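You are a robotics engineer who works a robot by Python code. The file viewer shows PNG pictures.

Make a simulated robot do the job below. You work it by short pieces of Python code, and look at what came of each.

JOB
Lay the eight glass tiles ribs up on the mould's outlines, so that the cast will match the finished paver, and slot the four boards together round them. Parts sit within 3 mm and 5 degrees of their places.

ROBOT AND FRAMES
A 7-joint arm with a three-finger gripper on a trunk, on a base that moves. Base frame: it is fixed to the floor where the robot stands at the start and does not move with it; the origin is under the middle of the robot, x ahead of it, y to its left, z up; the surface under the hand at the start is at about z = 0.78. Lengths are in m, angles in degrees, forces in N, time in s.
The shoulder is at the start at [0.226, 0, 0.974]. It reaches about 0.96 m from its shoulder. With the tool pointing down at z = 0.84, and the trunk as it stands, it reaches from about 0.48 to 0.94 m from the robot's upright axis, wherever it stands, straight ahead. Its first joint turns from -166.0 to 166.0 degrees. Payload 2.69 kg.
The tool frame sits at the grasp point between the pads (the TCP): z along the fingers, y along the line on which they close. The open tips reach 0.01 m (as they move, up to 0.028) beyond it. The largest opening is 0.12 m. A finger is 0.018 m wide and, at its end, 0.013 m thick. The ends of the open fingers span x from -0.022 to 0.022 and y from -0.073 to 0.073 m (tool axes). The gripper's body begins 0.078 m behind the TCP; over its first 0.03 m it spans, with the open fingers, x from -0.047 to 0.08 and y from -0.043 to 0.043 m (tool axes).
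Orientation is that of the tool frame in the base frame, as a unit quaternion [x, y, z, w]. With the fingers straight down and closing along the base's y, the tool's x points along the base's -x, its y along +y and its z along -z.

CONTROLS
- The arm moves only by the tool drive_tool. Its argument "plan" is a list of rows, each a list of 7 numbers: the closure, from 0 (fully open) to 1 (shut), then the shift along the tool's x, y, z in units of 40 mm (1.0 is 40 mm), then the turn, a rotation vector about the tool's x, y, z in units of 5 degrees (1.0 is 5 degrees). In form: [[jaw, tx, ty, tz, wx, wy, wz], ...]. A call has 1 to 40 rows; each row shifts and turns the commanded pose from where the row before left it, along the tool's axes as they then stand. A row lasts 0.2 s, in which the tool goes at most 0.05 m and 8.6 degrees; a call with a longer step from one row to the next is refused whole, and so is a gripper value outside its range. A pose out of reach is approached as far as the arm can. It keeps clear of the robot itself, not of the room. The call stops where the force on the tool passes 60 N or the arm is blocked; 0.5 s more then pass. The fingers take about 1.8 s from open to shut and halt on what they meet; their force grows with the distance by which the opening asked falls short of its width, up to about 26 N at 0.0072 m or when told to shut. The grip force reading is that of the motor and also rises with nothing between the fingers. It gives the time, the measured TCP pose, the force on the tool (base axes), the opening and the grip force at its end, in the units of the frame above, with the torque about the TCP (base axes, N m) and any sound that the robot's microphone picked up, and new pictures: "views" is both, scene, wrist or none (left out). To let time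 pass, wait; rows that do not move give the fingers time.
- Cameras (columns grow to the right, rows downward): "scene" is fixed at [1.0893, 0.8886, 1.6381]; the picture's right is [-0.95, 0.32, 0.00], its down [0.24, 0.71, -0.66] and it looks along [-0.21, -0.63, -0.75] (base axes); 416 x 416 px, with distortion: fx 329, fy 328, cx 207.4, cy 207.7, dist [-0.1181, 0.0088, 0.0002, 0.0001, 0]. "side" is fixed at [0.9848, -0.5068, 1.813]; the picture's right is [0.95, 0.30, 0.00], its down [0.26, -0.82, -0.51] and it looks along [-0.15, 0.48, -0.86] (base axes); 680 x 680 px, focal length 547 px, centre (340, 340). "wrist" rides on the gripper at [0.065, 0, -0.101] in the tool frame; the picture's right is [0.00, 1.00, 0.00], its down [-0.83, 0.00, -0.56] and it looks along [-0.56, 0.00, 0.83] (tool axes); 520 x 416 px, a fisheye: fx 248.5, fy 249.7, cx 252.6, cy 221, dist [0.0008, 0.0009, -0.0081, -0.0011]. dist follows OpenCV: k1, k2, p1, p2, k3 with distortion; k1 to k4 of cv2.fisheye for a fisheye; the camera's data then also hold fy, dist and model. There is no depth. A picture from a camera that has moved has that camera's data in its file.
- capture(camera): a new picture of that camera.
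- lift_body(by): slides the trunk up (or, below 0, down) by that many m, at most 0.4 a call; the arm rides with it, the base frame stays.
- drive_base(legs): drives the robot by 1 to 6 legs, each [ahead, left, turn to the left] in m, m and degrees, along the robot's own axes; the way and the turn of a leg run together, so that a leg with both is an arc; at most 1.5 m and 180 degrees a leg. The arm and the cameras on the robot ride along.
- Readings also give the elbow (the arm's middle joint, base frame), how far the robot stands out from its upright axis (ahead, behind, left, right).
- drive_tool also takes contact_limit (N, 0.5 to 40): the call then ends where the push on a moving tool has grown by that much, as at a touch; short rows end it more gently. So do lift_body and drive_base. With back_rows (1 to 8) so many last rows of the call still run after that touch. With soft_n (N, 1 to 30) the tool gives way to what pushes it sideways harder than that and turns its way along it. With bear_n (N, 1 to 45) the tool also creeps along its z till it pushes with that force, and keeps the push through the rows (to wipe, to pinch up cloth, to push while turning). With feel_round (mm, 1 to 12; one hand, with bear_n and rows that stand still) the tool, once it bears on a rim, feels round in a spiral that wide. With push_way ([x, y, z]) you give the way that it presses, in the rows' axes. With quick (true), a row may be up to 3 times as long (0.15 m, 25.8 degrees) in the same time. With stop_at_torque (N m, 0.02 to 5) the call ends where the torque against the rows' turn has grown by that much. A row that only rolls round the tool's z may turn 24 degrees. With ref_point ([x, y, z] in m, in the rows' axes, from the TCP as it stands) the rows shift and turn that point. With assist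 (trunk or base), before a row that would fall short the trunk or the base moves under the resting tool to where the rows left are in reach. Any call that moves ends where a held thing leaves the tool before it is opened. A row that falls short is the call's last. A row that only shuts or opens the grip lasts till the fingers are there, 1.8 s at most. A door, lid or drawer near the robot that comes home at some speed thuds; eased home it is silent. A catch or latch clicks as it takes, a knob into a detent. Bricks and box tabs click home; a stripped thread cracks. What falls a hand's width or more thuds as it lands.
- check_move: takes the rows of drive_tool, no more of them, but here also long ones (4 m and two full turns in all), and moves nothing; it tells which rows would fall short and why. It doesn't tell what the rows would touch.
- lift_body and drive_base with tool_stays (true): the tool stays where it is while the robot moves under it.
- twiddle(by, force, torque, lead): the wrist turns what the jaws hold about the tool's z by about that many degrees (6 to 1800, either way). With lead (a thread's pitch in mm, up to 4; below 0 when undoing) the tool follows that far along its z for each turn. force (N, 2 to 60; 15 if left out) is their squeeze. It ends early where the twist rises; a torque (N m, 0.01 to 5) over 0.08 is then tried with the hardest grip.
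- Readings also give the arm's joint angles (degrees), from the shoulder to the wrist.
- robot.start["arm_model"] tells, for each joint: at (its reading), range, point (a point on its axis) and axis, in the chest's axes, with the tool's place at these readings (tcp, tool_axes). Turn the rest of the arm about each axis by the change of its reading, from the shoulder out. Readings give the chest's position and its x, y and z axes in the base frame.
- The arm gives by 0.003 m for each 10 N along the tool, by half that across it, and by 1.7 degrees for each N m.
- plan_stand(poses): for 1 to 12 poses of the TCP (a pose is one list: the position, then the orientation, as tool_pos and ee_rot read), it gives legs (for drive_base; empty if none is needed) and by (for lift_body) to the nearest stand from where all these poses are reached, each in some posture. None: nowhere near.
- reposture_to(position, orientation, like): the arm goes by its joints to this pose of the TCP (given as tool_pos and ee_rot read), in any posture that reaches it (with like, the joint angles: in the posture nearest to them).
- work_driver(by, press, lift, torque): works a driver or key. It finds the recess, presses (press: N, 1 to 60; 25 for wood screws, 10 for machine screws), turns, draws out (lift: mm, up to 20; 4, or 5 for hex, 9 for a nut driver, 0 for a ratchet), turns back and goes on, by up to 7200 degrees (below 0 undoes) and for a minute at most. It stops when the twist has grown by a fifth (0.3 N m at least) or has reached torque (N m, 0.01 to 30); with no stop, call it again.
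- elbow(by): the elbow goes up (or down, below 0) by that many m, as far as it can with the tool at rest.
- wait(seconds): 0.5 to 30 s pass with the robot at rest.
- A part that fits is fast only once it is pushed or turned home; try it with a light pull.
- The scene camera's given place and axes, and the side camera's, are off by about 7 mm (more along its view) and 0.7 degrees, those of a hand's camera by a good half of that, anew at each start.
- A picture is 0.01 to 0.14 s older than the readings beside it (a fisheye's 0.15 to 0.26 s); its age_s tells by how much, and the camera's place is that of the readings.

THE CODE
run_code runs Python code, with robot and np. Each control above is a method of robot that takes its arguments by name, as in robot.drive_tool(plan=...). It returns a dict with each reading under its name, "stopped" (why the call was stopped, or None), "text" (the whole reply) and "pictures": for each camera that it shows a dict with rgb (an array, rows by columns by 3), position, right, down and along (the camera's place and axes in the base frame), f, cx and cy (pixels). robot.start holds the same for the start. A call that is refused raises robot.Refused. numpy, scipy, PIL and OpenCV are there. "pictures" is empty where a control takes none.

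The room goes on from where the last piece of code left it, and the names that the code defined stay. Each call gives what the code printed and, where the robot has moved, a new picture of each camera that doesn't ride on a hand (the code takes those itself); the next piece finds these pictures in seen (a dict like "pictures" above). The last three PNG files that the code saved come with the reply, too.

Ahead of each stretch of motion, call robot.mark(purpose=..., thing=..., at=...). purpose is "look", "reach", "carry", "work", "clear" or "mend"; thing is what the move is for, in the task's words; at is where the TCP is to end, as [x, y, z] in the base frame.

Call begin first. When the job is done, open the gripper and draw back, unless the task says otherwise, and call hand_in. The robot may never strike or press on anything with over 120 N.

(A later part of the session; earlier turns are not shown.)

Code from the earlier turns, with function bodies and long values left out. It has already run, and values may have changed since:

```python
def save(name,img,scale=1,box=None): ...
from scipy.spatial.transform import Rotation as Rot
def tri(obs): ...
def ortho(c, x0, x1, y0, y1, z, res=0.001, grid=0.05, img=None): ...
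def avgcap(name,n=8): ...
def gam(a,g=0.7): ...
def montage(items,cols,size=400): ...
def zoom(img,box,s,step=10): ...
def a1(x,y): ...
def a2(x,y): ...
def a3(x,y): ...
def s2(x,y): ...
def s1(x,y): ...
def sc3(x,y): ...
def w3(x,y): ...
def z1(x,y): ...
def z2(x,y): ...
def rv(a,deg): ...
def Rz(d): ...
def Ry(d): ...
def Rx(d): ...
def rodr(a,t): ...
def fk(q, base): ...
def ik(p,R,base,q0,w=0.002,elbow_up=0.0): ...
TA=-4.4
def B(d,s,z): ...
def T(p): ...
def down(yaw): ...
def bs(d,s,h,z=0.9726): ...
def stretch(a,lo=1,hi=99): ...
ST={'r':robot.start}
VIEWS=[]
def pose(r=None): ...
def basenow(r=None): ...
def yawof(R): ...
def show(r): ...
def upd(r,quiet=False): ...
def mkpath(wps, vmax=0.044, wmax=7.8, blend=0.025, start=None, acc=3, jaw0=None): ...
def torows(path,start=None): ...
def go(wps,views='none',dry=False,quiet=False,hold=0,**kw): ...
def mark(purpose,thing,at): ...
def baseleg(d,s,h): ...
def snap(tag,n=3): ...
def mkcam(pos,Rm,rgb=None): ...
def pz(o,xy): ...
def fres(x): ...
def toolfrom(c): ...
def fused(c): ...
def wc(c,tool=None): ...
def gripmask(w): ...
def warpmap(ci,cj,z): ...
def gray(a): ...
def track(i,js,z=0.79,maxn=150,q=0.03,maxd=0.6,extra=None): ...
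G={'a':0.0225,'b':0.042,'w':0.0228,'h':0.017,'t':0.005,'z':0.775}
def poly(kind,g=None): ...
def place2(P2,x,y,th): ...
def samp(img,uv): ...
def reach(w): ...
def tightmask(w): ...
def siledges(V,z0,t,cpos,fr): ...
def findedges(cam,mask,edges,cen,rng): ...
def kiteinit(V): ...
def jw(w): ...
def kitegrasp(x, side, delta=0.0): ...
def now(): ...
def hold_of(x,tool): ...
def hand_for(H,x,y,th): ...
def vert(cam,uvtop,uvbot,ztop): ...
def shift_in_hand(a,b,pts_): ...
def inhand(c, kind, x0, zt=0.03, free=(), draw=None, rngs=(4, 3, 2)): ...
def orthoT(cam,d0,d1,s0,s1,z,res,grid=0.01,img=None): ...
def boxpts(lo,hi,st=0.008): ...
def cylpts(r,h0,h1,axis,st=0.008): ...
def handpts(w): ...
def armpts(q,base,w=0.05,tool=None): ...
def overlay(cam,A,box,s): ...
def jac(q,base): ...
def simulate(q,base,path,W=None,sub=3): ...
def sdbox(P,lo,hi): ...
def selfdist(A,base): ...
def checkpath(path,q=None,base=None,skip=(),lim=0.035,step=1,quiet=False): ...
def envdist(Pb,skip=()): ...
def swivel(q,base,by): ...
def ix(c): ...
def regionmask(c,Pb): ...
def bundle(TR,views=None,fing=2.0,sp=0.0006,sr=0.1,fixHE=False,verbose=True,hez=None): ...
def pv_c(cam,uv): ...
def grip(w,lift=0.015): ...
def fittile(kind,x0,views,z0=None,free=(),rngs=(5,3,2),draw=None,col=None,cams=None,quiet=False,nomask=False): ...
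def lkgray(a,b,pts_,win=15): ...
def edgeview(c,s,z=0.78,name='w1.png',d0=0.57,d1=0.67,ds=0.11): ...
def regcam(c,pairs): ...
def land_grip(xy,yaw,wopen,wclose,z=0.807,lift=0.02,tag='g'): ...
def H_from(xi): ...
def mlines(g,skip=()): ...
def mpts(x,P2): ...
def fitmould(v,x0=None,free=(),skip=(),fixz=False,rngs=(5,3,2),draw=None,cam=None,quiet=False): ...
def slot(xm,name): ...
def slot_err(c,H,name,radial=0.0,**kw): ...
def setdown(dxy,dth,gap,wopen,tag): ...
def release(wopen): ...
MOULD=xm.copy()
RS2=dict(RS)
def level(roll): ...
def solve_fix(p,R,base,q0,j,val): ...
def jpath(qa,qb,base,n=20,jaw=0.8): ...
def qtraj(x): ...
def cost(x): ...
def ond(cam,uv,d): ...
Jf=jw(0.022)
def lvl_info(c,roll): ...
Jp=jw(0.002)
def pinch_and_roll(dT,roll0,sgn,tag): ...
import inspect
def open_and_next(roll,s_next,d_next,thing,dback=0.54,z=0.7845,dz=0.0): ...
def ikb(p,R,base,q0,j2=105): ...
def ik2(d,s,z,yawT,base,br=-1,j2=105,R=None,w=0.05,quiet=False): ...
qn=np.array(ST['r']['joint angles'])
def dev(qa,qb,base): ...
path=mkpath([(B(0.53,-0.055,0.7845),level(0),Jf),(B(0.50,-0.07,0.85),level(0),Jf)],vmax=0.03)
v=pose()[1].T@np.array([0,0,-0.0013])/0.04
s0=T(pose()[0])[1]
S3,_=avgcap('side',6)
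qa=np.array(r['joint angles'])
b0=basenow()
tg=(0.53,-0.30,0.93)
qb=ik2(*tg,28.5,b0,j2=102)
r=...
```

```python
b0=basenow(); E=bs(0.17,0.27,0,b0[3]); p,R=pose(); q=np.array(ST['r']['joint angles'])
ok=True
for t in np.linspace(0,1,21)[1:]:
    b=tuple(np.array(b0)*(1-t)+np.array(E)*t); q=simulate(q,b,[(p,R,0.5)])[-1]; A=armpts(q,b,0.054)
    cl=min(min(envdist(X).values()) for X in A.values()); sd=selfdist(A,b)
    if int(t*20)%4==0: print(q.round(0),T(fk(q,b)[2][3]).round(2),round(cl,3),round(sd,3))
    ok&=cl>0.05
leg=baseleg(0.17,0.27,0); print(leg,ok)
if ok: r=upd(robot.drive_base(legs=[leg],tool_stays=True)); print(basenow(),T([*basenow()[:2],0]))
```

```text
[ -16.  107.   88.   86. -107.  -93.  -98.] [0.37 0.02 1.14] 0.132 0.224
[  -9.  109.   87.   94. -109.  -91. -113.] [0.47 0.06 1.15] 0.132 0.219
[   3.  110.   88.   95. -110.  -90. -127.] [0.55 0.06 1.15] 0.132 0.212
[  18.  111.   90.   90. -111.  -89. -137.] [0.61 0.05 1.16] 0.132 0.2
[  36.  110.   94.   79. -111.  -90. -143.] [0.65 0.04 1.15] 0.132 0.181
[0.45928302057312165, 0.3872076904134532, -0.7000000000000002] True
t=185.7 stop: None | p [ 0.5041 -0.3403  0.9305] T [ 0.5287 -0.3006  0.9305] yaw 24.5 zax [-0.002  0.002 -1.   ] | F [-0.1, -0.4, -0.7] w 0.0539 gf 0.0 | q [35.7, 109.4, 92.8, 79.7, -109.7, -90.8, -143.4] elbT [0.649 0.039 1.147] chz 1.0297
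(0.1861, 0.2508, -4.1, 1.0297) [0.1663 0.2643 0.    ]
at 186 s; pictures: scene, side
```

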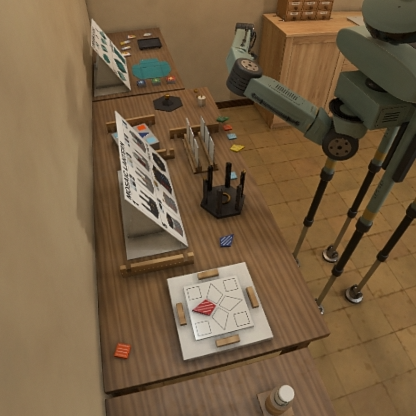

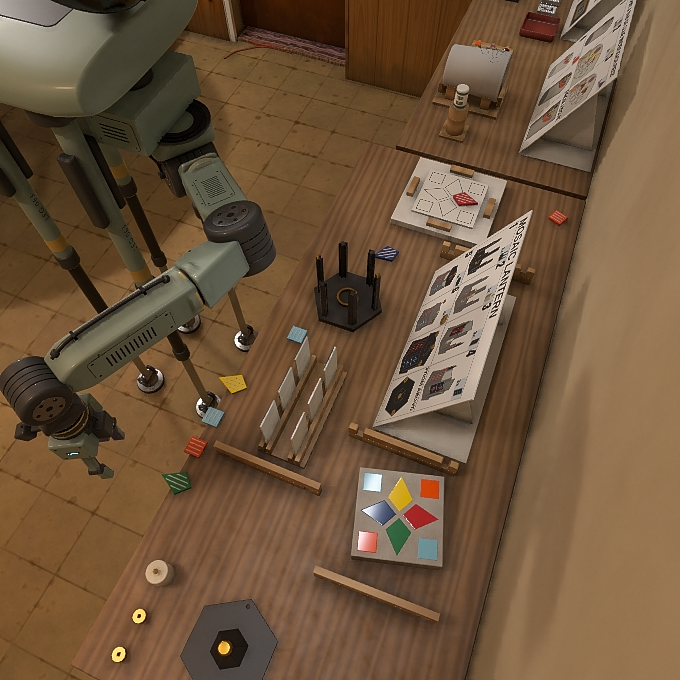

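```python
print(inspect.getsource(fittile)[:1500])
c=snap('green2_far')
xg,_=fittile('kite',[*B(0.620,-0.277,0)[:2],180+TA],[c],draw='w1.png',rngs=(5,3,2))
xy,yaw=kitegrasp(xg,-1); print(T([*xy,0]),yaw-TA)
```

```text
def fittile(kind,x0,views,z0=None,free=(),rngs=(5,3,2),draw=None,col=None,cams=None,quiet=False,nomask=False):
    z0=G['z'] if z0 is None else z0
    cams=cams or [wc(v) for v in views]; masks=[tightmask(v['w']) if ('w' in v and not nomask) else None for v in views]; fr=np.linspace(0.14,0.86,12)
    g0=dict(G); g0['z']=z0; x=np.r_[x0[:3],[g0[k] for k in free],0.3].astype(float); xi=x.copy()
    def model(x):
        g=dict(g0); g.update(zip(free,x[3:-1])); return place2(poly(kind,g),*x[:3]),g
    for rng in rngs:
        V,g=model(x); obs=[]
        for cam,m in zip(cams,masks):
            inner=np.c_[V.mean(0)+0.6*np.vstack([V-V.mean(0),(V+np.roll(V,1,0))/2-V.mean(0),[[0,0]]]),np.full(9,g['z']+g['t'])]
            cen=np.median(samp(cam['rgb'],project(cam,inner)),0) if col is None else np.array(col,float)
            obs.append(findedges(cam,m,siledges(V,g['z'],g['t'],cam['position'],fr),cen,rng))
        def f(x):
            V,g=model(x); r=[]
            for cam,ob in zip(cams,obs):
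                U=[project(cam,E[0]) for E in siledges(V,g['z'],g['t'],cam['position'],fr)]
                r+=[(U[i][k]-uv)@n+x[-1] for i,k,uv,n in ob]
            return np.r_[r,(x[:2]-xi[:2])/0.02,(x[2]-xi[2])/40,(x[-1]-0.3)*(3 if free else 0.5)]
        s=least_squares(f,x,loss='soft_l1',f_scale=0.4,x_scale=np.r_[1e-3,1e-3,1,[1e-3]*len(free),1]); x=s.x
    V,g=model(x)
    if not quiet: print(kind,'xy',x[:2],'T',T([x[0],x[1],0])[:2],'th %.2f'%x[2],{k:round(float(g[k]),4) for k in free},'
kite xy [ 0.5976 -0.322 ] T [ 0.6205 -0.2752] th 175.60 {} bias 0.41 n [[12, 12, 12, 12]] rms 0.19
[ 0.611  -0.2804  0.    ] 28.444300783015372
at 186 s; pictures: w1.png
```

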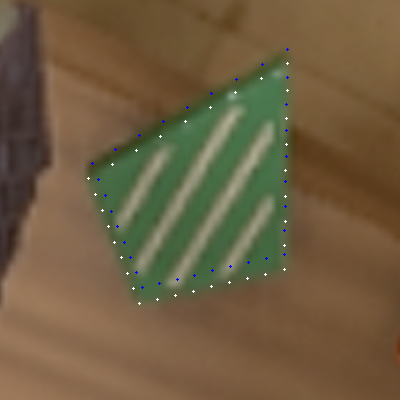

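```python
mark('reach','green kite tile',[*xy,0.808])
Jo=jw(0.054)
wp=[([*(xy+B(-0.012,-0.003,0)[:2]),0.885],down(yaw),Jo),([*xy,0.845],down(yaw),Jo)]
checkpath(mkpath(wp,vmax=0.036))
r=go(wp,start=now(),vmax=0.036,hold=2)
c=snap('green2_hover')
xg,_=fittile('kite',xg,[c],draw='w1.png',rngs=(5,3,2))
xy,yaw=kitegrasp(xg,-1); print(T([*xy,0]),yaw-TA, T(fused(c)[0]))
save('w2.png',gam(c['rgb']),2)
for v in VIEWS:
    if v['tag'].startswith(('yel','red','green')): print(v['tag'],T(fused(v)[0]),v['w'],v['read'].get('mean force'),v['read'].get('finger_force'))
```

```text
6 rows q [  28.  103.   98.   82. -104.  -85. -136.] elb [0.688 0.072 1.106] err 0.0000 margin [129.  15.  49.  65.  55.  25.  29.] self 0.188 {}
t=187.4 stop: None | p [ 0.5876 -0.3278  0.8448] T [ 0.611  -0.2818  0.8448] yaw 23.9 zax [-0.     0.002 -1.   ] | F [0.3, -0.8, -0.5] w 0.0539 gf 0.0 | q [28.1, 102.3, 96.8, 81.3, -103.4, -85.3, -136.0] elbT [0.688 0.068 1.101] chz 1.0297
   >> mean force: [-0.05, 0.14, 0.3]
   >> joints allow a turn about the tool's z of: [310.0, -40.0]
   err mm [-0.1 -1.4 -0.2] deg [ 0.11  0.02 -0.14]
kite xy [ 0.5974 -0.3231] T [ 0.6204 -0.2763] th 175.73 {} bias 0.17 n [[12, 12, 12, 12]] rms 0.21
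[ 0.6109 -0.2815  0.    ] 28.581628865154222 [ 0.6114 -0.2815  0.8451]
green_hi [ 0.8583 -0.2691  0.9305] 0.06 None 0.0
green_lo [ 0.8559 -0.2736  0.849 ] 0.0543 None 0.1
green_touch [ 0.8527 -0.2757  0.8086] 0.0493 None 0.0
green_closed [ 0.8512 -0.2748  0.8091] 0.0404 [0.11, -0.24, 0.03] 15.5
green_edge_hover [ 0.7548 -0.212   0.8887] 0.0336 None 0.1
green2_lo [ 0.847  -0.2774  0.8264] 0.0485 None 0.0
green2_touch [ 0.8499 -0.277   0.8081] 0.0469 [0.26, 0.27, 3.32] 0.5
green2_closed [ 0.8494 -0.2769  0.8081] 0.0403 [0.08, -0.07, 2.84] 9.6
green2_lift [ 0.8493 -0.2758  0.8179] 0.0403 None 9.7
green_edge_hover [ 0.645  -0.2803  0.8208] 0.0403 None 10.1
green_edge_hover2 [ 0.6452 -0.2803  0.8207] 0.0403 [0.5, -0.13, -0.26] 10.1
green_set [ 0.6116 -0.2811  0.8082] 0.0403 [0.71, 0.01, 1.77] 9.6
red_lo [1.1134 0.575  0.8489] 0.0494 [0.61, -0.49, -0.04] 0.1
red_down [1.1174 0.5707 0.8083] 0.0492 [-0.64, -0.22, 5.46] 0.0
red_lift [1.1167 0.5703 0.8274] 0.0404 None 8.1
red_hover [0.9218 0.6105 0.8519] 0.0404 [0.18, -0.13, -0.66] 7.5
red_low [0.9239 0.6086 0.8345] 0.0404 [-0.17, 0.03, -0.32] 8.4
red_set [0.9239 0.6086 0.8345] 0.0404 [-0.35, 0.19, 10.49] 7.8
red_set2 [0.9245 0.6087 0.8339] 0.0404 [-1.07, -0.1, 2.82] 8.4
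yel_lo [1.1021 0.4944 0.8654] 0.0482 [0.79, 0.43, -0.25] 0.1
yel_down [1.1026 0.4974 0.8076] 0.0482 [-0.28, 0.83, 5.97] 0.1
yel_lift [1.1028 0.4972 0.8313] 0.0404 None 9.6
yel_edge_hover [ 0.623  -0.0509  0.8232] 0.0404 [-0.43, -0.09, -0.35] 9.4
yel_set [ 0.611  -0.0499  0.8088] 0.0404 [0.6, 0.13, 1.39] 9.0
green_face_near [ 0.5665 -0.2793  0.7842] 0.0226 [0.89, -0.01, -0.16] 0.0
green kite_pinched [ 0.572  -0.2778  0.7846] 0.0079 [0.33, -0.04, 0.3] 26.0
green kite_rolled [ 0.5737 -0.2778  0.7883] 0.0079 [0.4, 0.03, -0.32] 25.8
green_flipped_set [ 0.5735 -0.2779  0.7854] 0.0079 [0.0, 0.42, -0.24] 25.7
yellow kite_pinched [ 0.5708 -0.0548  0.7843] 0.0086 [-0.1, -0.01, 0.58] 26.3
yellow kite_pinched [ 0.5708 -0.0548  0.7843] 0.0086 [-0.1, -0.01, 0.58] 26.3
yellow kite_rolled [ 0.5719 -0.0546  0.7897] 0.0082 [0.18, -0.07, 0.32] 25.9
yel_flipped_set [ 0.5742 -0.0539  0.7858] 0.0082 [-0.13, 0.41, 0.27] 26.5
green2_far [ 0.529  -0.2998  0.9306] 0.0539 None 0.0
green2_hover [ 0.6114 -0.2815  0.8451] 0.0539 [-0.05, 0.14, 0.3] 0.0
at 187 s; pictures: scene, side, w1.png, w2.png
```

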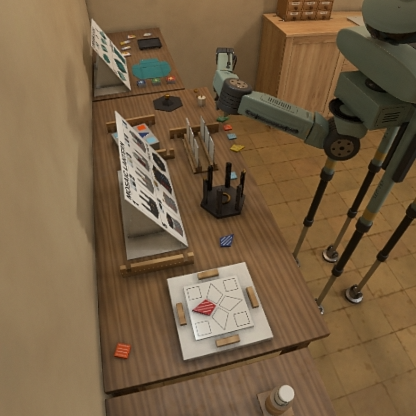

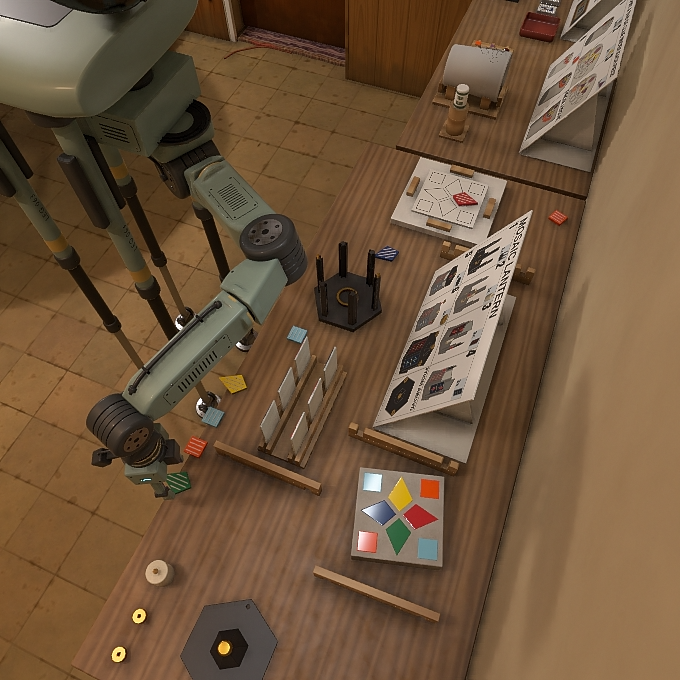

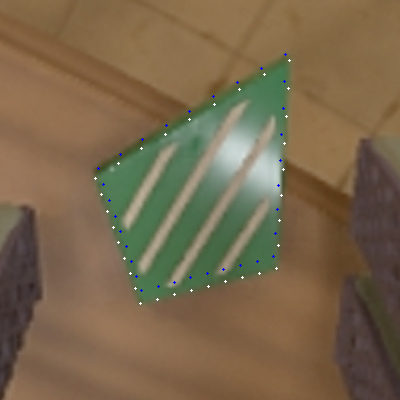

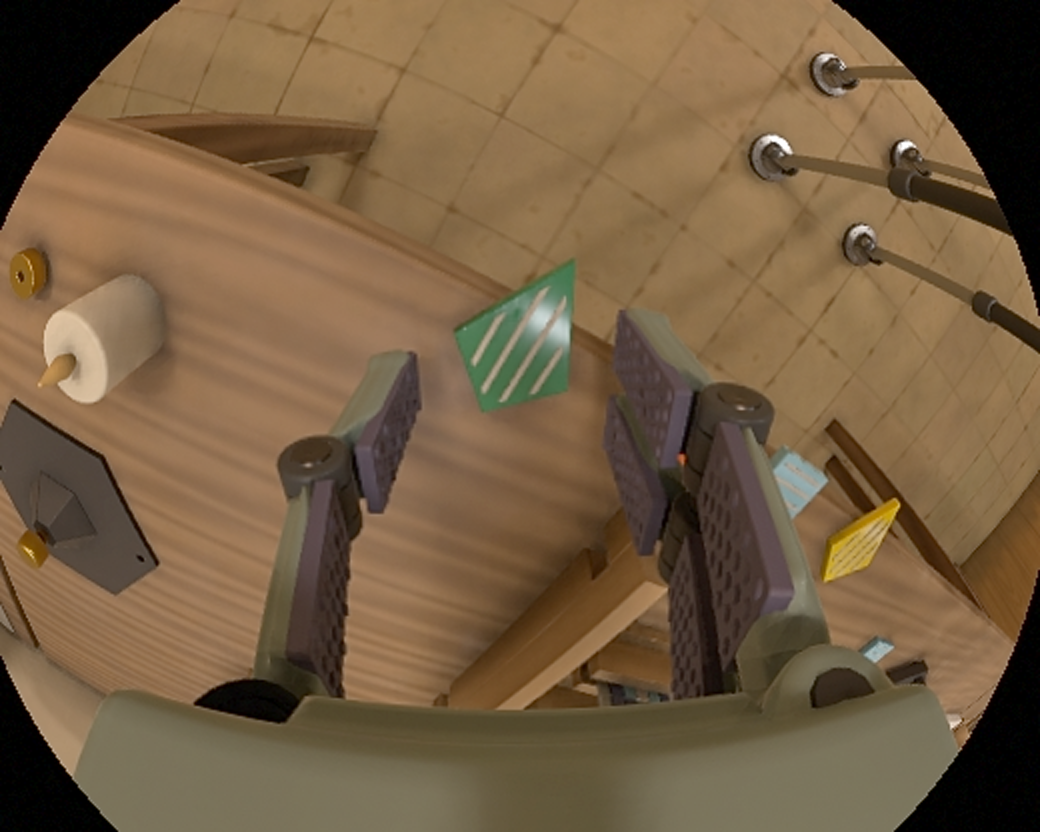

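```python
r,c=land_grip(xy,yaw,0.049,0.0372,z=0.8078,lift=0.02,tag='green3')
xi,_=inhand(c,'kite',[0.0107,0,151.5],zt=0.0245,draw='w1.png')
save('w2.png',zoom(gam(c['rgb']),(170,100,350,260),5))
xi2,g2=inhand(c,'kite',xi,zt=0.028)
print(G)
```

```text
t=188.9 stop: None | p [ 0.587  -0.3283  0.8068] T [ 0.6105 -0.2823  0.8068] yaw 24.5 zax [ 0.  0. -1.] | F [-0.8, -0.2, 3.1] w 0.0488 gf 0.1 | q [28.2, 100.0, 99.5, 82.1, -101.3, -82.1, -137.0] elbT [0.691 0.07  1.086] chz 1.0293
   >> mean force: [-0.07, 0.23, 2.0]
   >> joints allow a turn about the tool's z of: [310.0, -50.0]
   err mm [-0.5 -0.8 -1. ] deg [0.  0.  0.3]
t=191.3 stop: None | p [ 0.5883 -0.3274  0.8272] T [ 0.6117 -0.2813  0.8272] yaw 24.5 zax [ 0.  0. -1.] | F [-0.5, 0.7, -0.8] w 0.0404 gf 9.3 | q [28.0, 101.1, 97.9, 81.9, -102.2, -83.8, -136.8] elbT [0.691 0.07  1.091] chz 1.0292
   >> joints allow a turn about the tool's z of: [310.0, -40.0]
kite xy [0.0107 0.0008] T [0.0106 0.0016] th 149.85 {} bias 1.51 n [[12, 9, 12, 0]] rms 0.35
kite xy [0.0128 0.0007] T [0.0127 0.0017] th 150.11 {} bias 2.08 n [[12, 9, 12, 0]] rms 0.48
{'a': 0.0227, 'b': 0.0419, 'w': 0.0227, 'h': 0.017, 't': 0.0025, 'z': 0.7835}
at 191 s; pictures: scene, side, w1.png, w2.png
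```

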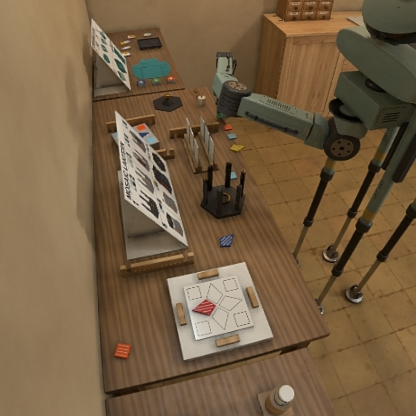

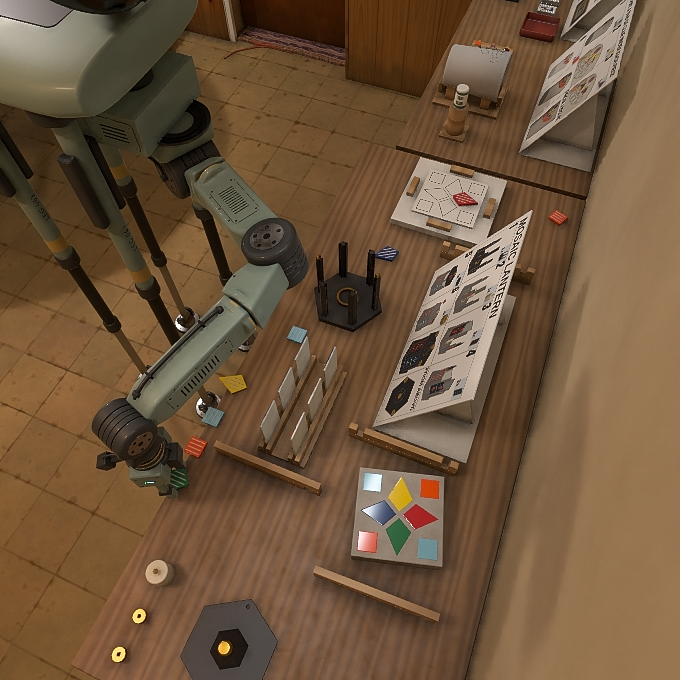

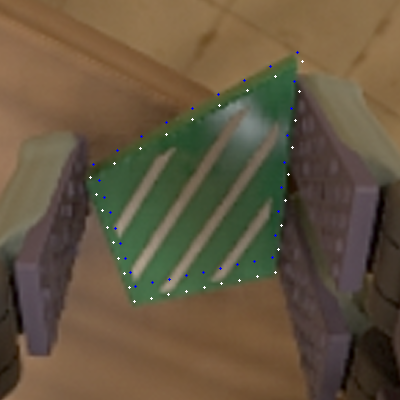

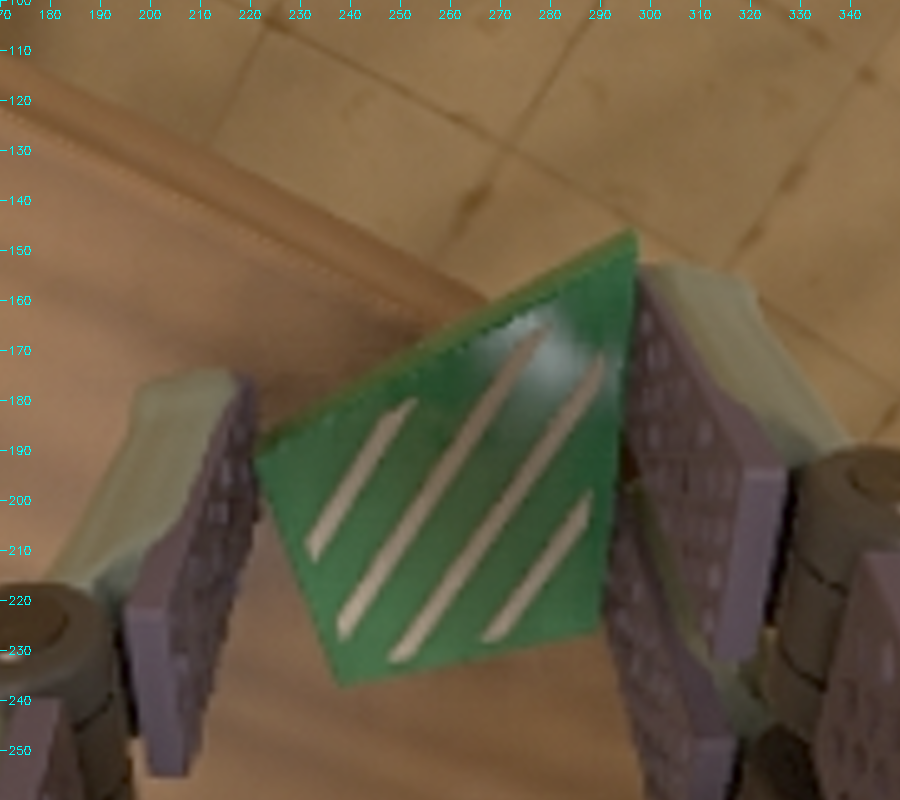

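```python
tg=['green2_lift','green_edge_hover2','red_lift','red_hover','green3_down','green3_lift']
ims=[]
for t in tg:
    v=[v for v in VIEWS if v['tag']==t][-1]; print(t,end=' ')
    inhand(v,'kite',[0.0107,0,151.5] if not t.startswith('red') else [0.0107,0,151.5],zt=0.0245)
    ims.append(zoom(gam(v['rgb']),(205,135,315,245),4))
save('w1.png',np.vstack([np.hstack(ims[:3]),np.hstack(ims[3:])]))
```

```text
green2_lift kite xy [0.0079 0.0004] T [0.0079 0.001 ] th 152.51 {} bias 0.11 n [[12, 8, 12, 0]] rms 0.27
green_edge_hover2 kite xy [0.0081 0.0005] T [0.008  0.0011] th 152.57 {} bias -0.00 n [[12, 8, 12, 0]] rms 0.23
red_lift kite xy [0.0107 0.0008] T [0.0106 0.0016] th 151.42 {} bias 1.58 n [[12, 9, 12, 0]] rms 0.16
red_hover kite xy [0.0113 0.0005] T [0.0112 0.0013] th 152.29 {} bias 0.68 n [[12, 8, 12, 0]] rms 0.65
green3_down kite xy [ 0.0114 -0.0001] T [0.0114 0.0007] th 151.27 {} bias 0.85 n [[12, 12, 12, 0]] rms 0.40
green3_lift kite xy [0.0107 0.0008] T [0.0106 0.0016] th 149.85 {} bias 1.51 n [[12, 9, 12, 0]] rms 0.35
at 191 s; pictures: w1.png
```

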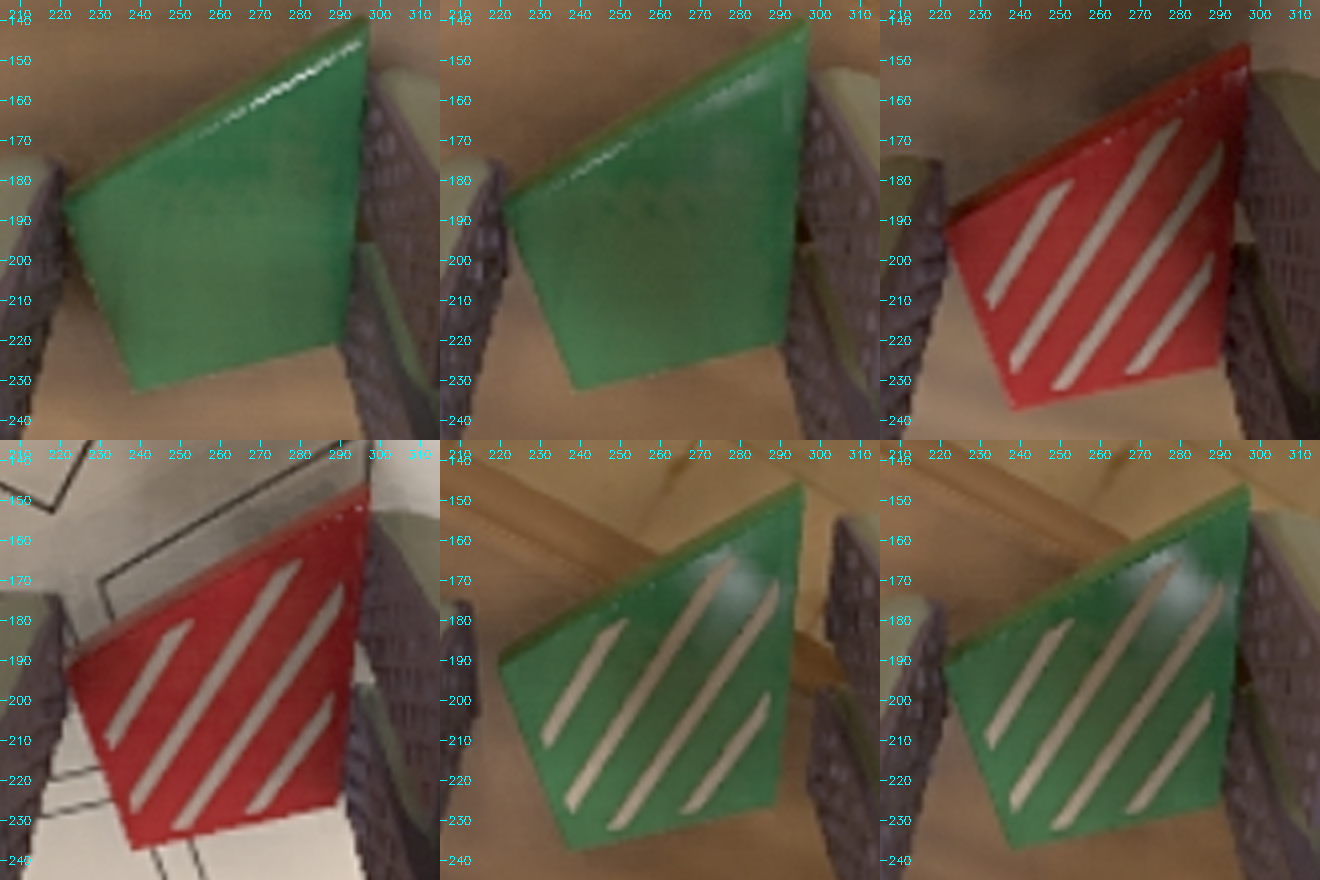

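```python
HK=H_from([0.0107,0.0006,151.5])
v=[v for v in VIEWS if v['tag']=='red_set2'][-1]; slot_err(v,HK,'k0')
def carry_path(H,name,J,zc=0.975,zh=0.852,radial=0.0,yawT=None,via=None):
    sl=slot(MOULD,name); sl[:2]+=radial*np.array([np.cos(np.radians(sl[2])),np.sin(np.radians(sl[2]))])
    if yawT is not None:   # squares: choose the quarter turn
        sl[2]+=np.round((yawT+TA+H['dth']-sl[2])/90)*90
    xy,yaw=hand_for(H,*sl); p,R=now(); y0=yawof(R); a=T(p); b=T([*xy,0])
    return sl,xy,yaw,a,b,y0
sl,xy,yaw,a,b,y0=carry_path(HK,'k1',ST['jaw']); yaw=(yaw+180)%360-180; print(a,b,y0,yaw)
J=ST['jaw']
def lerp(a,b,t): return a+(b-a)*t
wp=[(B(*lerp(a,b,t)[:2],z),down(lerp(y0,yaw,u)),J) for t,z,u in ((0.02,0.87,0.0),(0.2,0.965,0.2),(0.45,0.98,0.5),(0.7,0.975,0.8),(0.97,0.89,1.0),(1,0.852,1))]
path=mkpath(wp,vmax=0.036,acc=4); qs,best=checkpath(path)
if not best or min(v[0] for v in best.values())>0.02:
    mark('carry','green kite tile',[*xy,0.834])
    r=go(wp,start=now(),vmax=0.036,acc=4,hold=2)
    c=snap('green_hover'); save('w1.png',gam(c['rgb']),2)
    dxy,dth,xm=slot_err(c,HK,'k1',draw='w2.png')
```

```text
mould T [0.8875 0.6033 0.8057] th -4.69 tilt [-0.13 -0.22] n 124 rms 0.13 {}
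to go mm [ 0.5  -0.04] deg 0.21 gap mm 0.2
[ 0.6117 -0.281   0.828 ] [0.8824 0.6414 0.    ] 24.440639834819454 -66.17936395340789
33 rows q [ -72.   85.   74.   73.  -80. -104.   63.] elb [0.532 0.598 1.006] err 0.0000 margin [90. 14. 50. 25. 50.  1. 35.] self 0.205 {'fing-lantern': (34, 20), 'fing-mould': (18, 32)}
at 191 s; pictures: none, as the robot has not moved
```

```python
print(np.array(qs)[::3].round(0))
rc=robot.check_move(plan=torows(path)[:40]); print(rc['text'])
```

```text
[[  27.  102.   97.   83. -103.  -84. -137.]
 [  19.  106.   92.   91. -106.  -88. -134.]
 [   3.  110.   84.  103. -111.  -91. -123.]
 [ -13.  109.   76.  112. -113.  -95. -108.]
 [ -29.  105.   69.  120. -113. -100.  -88.]
 [ -44.   98.   64.  122. -112. -107.  -65.]
 [ -56.   92.   61.  120. -107. -114.  -38.]
 [ -67.   92.   63.  114. -103. -114.   -8.]
 [ -72.   88.   66.  105.  -95. -114.   17.]
 [ -74.   87.   69.   91.  -87. -111.   41.]
 [ -73.   86.   72.   76.  -81. -106.   60.]]
every row is in reach
at 191 s; pictures: scene, side
```

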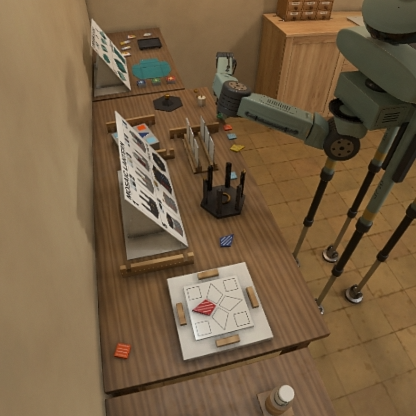

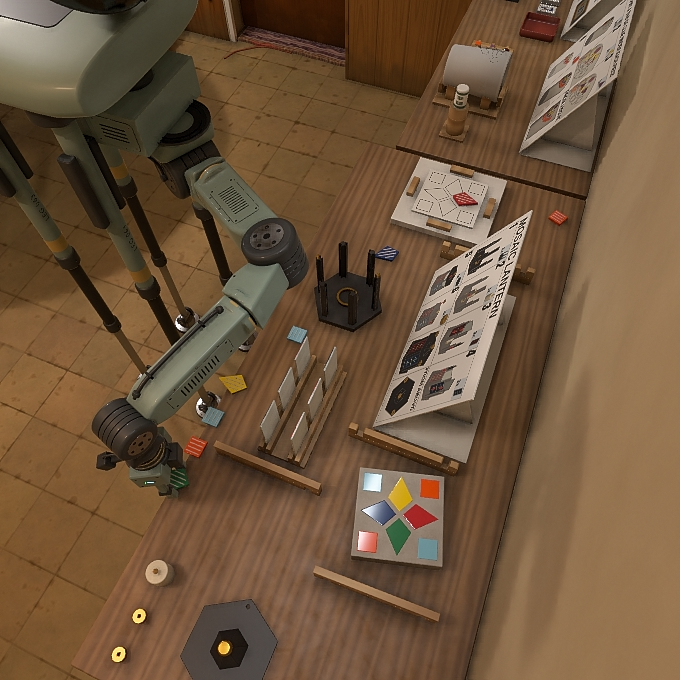

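```python
mark('carry','green kite tile',[*xy,0.834])
r=go(wp,start=now(),vmax=0.036,acc=4,hold=2)
c=snap('green_hover'); save('w1.png',gam(c['rgb']),2)
dxy,dth,xm=slot_err(c,HK,'k1',draw='w2.png'); inhand(c,'kite',[0.0107,0,151.5],zt=0.0245)
```

```text
t=198.4 stop: None | p [0.9306 0.5711 0.8489] T [0.884  0.6408 0.8489] yaw -66.3 zax [ 0.008 -0.003 -1.   ] | F [-0.1, -0.2, -0.2] w 0.0404 gf 9.3 | q [-73.8, 92.8, 85.1, 73.4, -91.5, -95.1, 62.4] elbT [0.524 0.602 1.052] chz 1.028
   >> mean force: [-0.22, -0.09, -0.56]
   >> joints allow a turn about the tool's z of: [110.0, -230.0]
   err mm [ 1.6 -0.7 -3.1] deg [-0.15 -0.45 -0.15]
mould T [0.8894 0.6038 0.8055] th -4.64 tilt [ 0.09 -0.08] n 121 rms 0.14 {}
to go mm [0.33 0.19] deg 0.13 gap mm 15.2
kite xy [0.0109 0.0006] T [0.0109 0.0014] th 150.87 {} bias 1.22 n [[12, 8, 12, 0]] rms 0.37
at 198 s; pictures: scene, side, w1.png, w2.png
```

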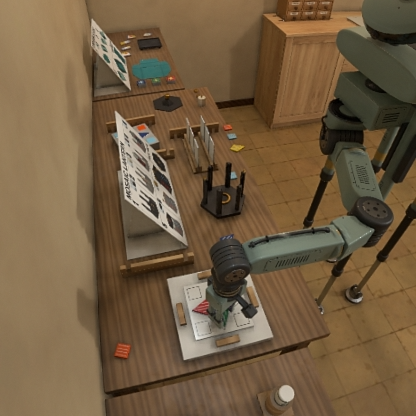

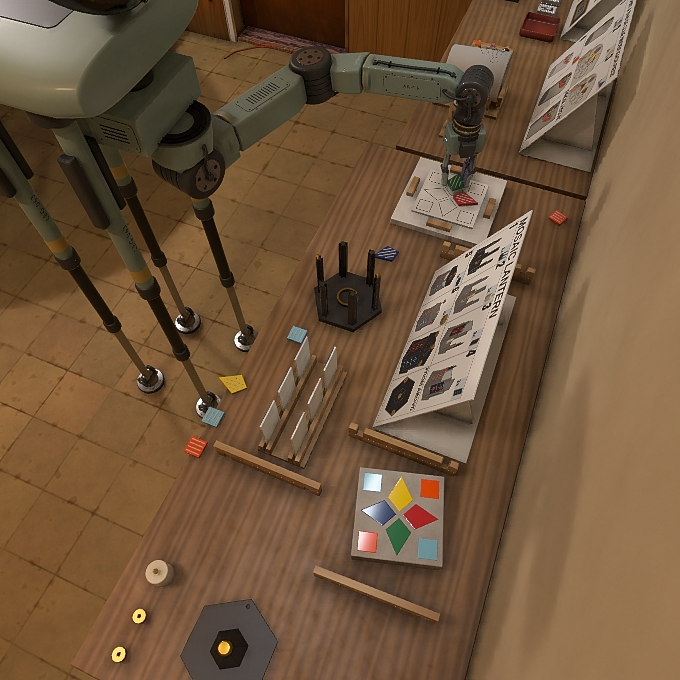

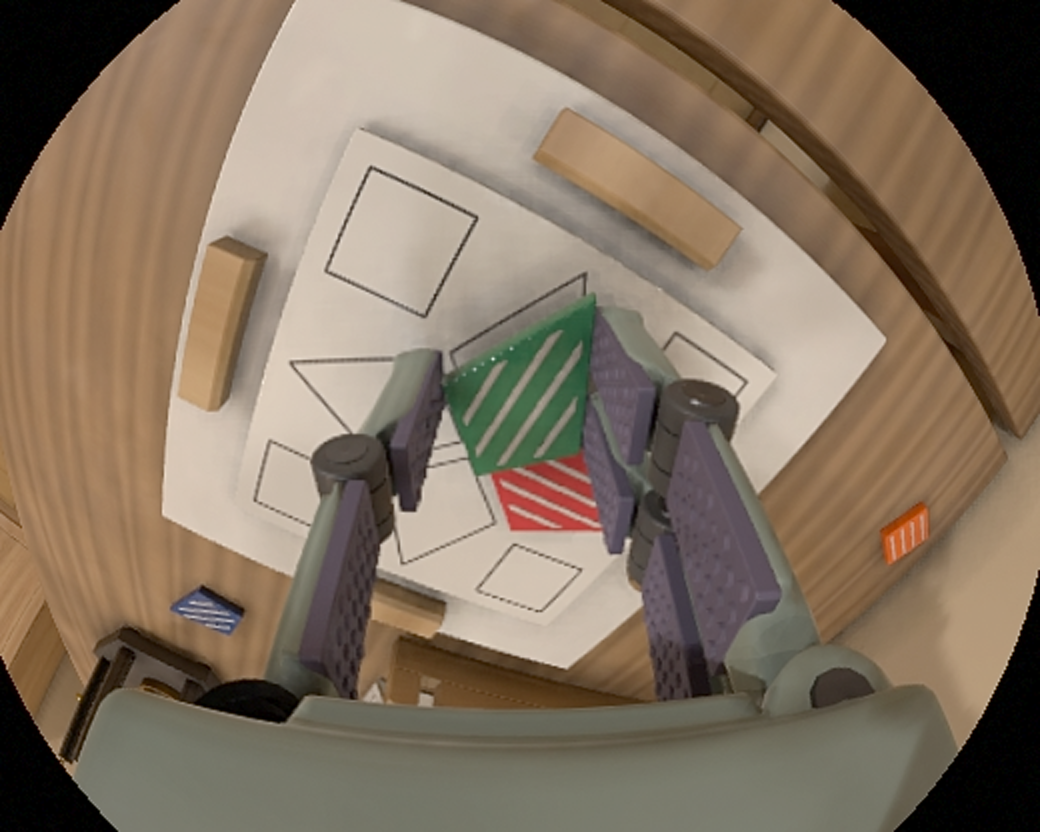

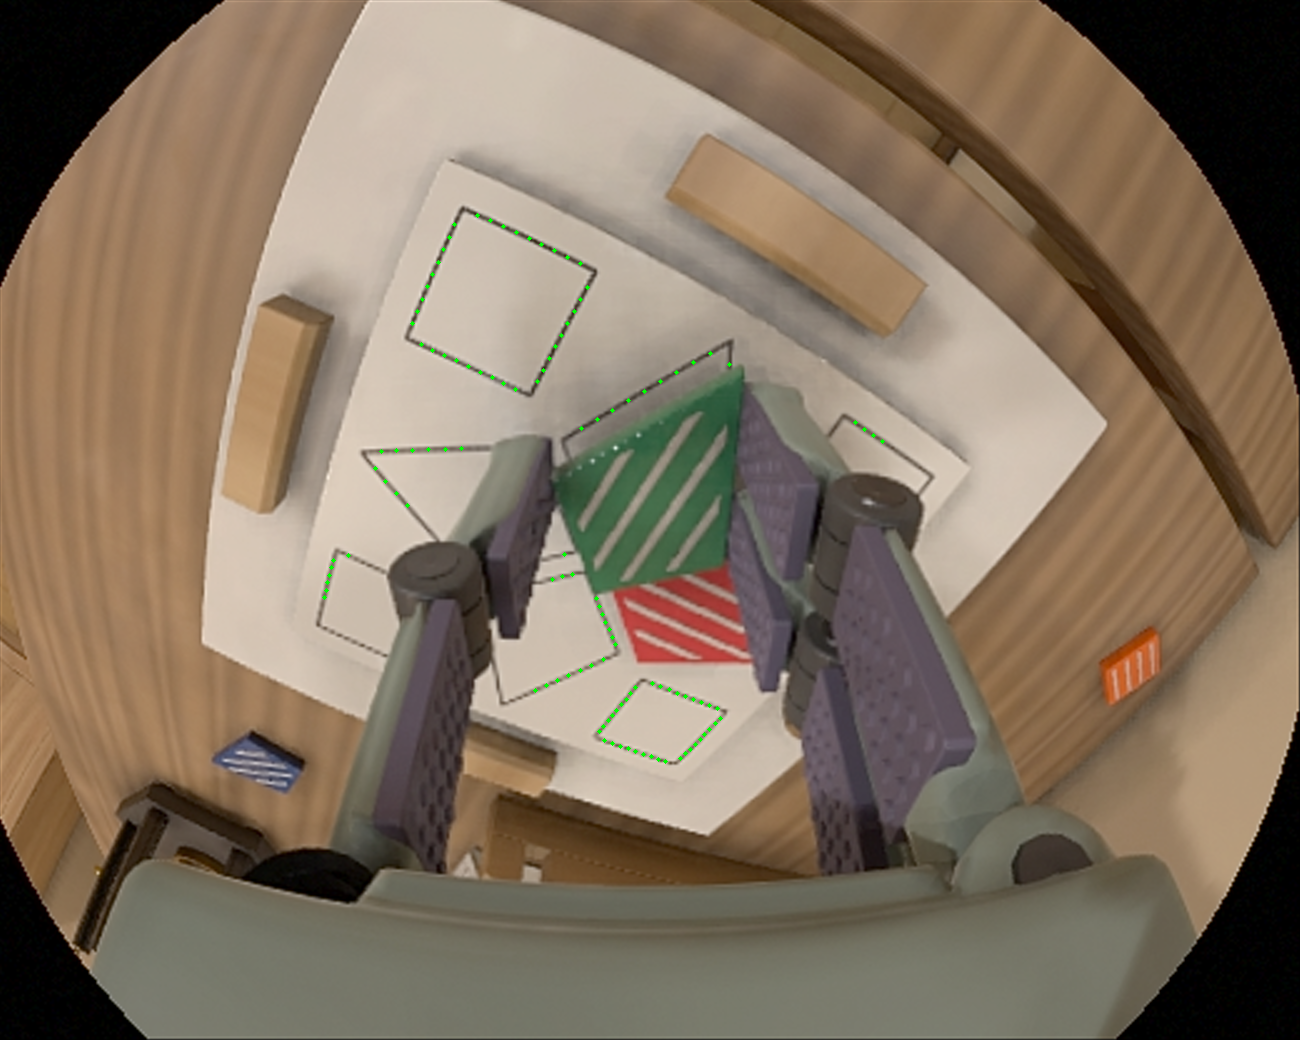

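```python
def lower(dxy,dth,dz,tag,vmax=0.006):
    p,R=now(); J=ST['jaw']; Rt=down(yawof(R)+dth)
    r=go([(p+np.r_[dxy,-dz*0.6],Rt,J),(p+np.r_[dxy,-dz],Rt,J)],start=(p,R),vmax=vmax,acc=2,blend=0,hold=2)
    return snap(tag)
c=lower(dxy,dth,0.013,'green_low')
dxy,dth,xm=slot_err(c,HK,'k1'); save('w1.png',zoom(gam(c['rgb']),(150,90,370,290),4))
```

```text
t=199.9 stop: None | p [0.9317 0.5707 0.8357] T [0.8852 0.6405 0.8357] yaw -66.2 zax [-0.002  0.001 -1.   ] | F [0.1, 1.2, -0.3] w 0.0404 gf 9.7 | q [-73.3, 91.9, 85.8, 72.9, -90.6, -94.7, 62.5] elbT [0.528 0.598 1.041] chz 1.028
   >> mean force: [0.02, 0.16, -0.07]
   >> joints allow a turn about the tool's z of: [110.0, -230.0]
   err mm [ 1.4 -1.  -0.1] deg [ 0.06  0.1  -0.04]
mould T [0.8897 0.603  0.8054] th -4.66 tilt [ 0.05 -0.06] n 121 rms 0.14 {}
to go mm [-0.84  0.28] deg 0.09 gap mm 3.3
at 200 s; pictures: scene, side, w1.png
```

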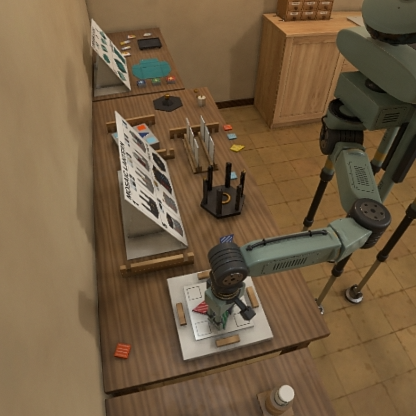

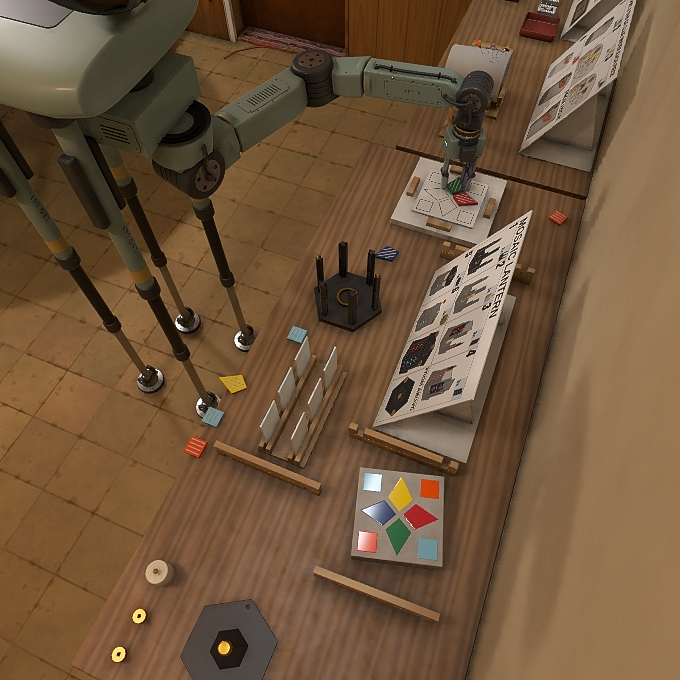

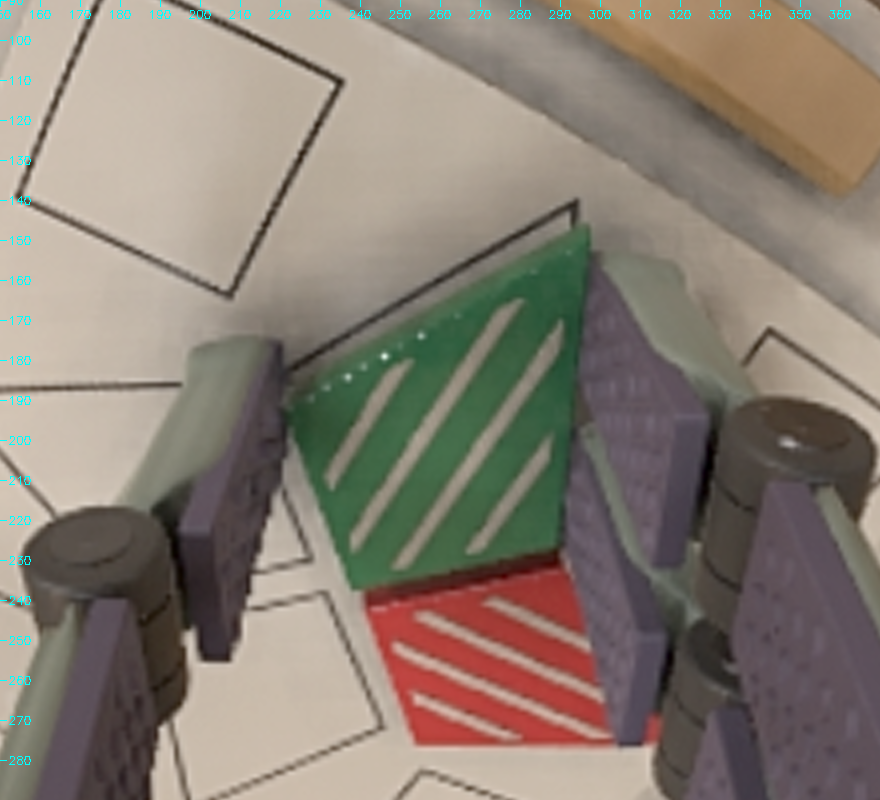

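```python
c=lower(dxy,dth,0.0032,'green_set',vmax=0.003)
dxy,dth,xm=slot_err(c,HK,'k1'); save('w1.png',zoom(gam(c['rgb']),(150,90,370,290),4))
```

```text
t=201.0 stop: None | p [0.9292 0.5717 0.8345] T [0.8826 0.6413 0.8345] yaw -66.2 zax [ 0.  0. -1.] | F [0.1, 0.1, 0.8] w 0.0404 gf 9.7 | q [-73.7, 91.7, 85.8, 73.4, -90.4, -94.6, 62.4] elbT [0.522 0.6   1.041] chz 1.028
   >> mean force: [-0.11, -0.57, 0.5]
   >> joints allow a turn about the tool's z of: [110.0, -230.0]
   err mm [-1.6  0.9  1. ] deg [ 0.    0.   -0.02]
mould T [0.889  0.6037 0.8061] th -4.61 tilt [-0.1  -0.04] n 110 rms 0.12 {}
to go mm [ 0.81 -0.05] deg 0.12 gap mm 0.6
at 201 s; pictures: scene, side, w1.png
```

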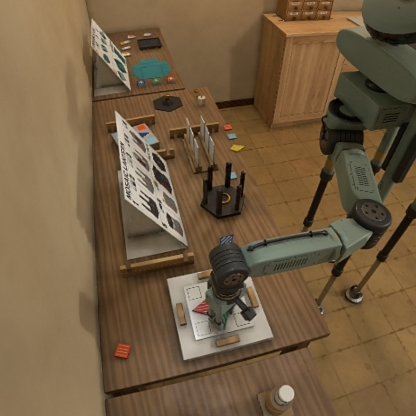

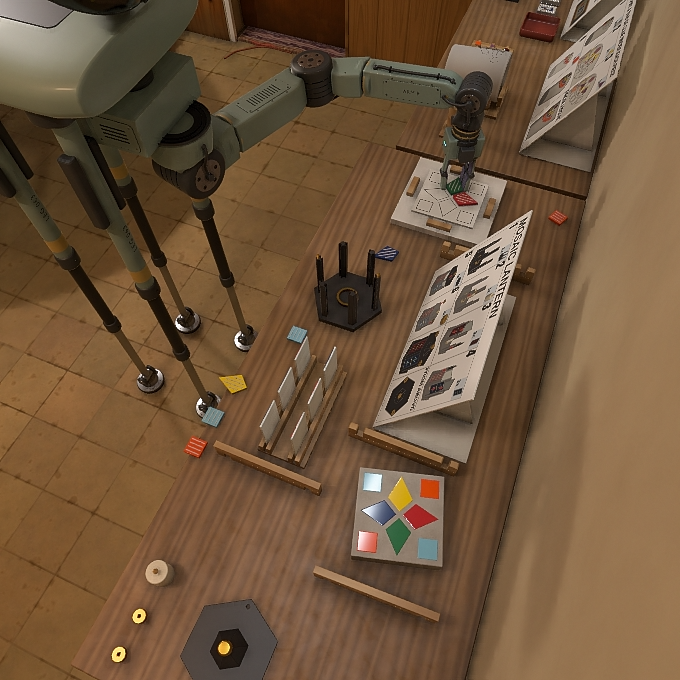

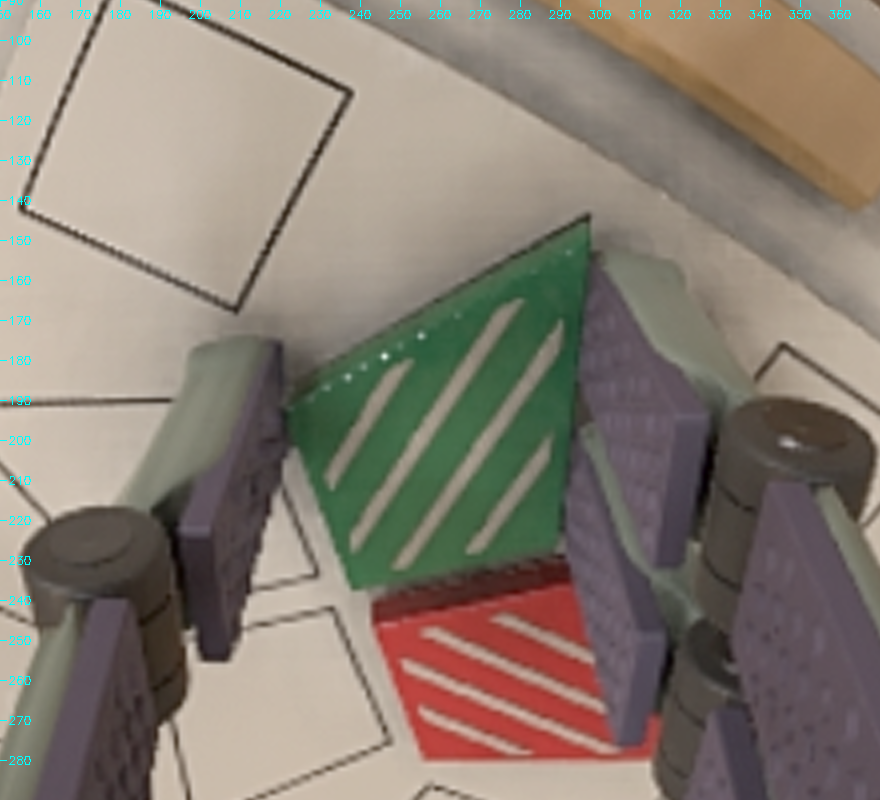

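```python
S3,_=avgcap('side',8); RS2['rgb']=gam(S3['rgb']); save('w1.png',orthoT(RS2,0.64,0.90,0.05,0.46,0.783,0.0004,0.02))
v=[v for v in VIEWS if v['tag']=='green_hover'][-1]; cam=wc(v); cam['rgb']=gam(cam['rgb']); save('w2.png',orthoT(cam,0.74,0.86,0.33,0.45,0.785,0.0002,0.01))
RS2['rgb']=S3['rgb']
xb,_=fittile('kite',[*B(0.799,0.392,0)[:2],200],[S3],cams=[RS2],rngs=(3,2,2),draw='w3.png')
```

```text
kite xy [0.8276 0.328 ] T [0.8    0.3905] th 210.65 {} bias -0.12 n [[12, 12, 12, 12]] rms 0.21
at 201 s; pictures: w1.png, w2.png, w3.png
```

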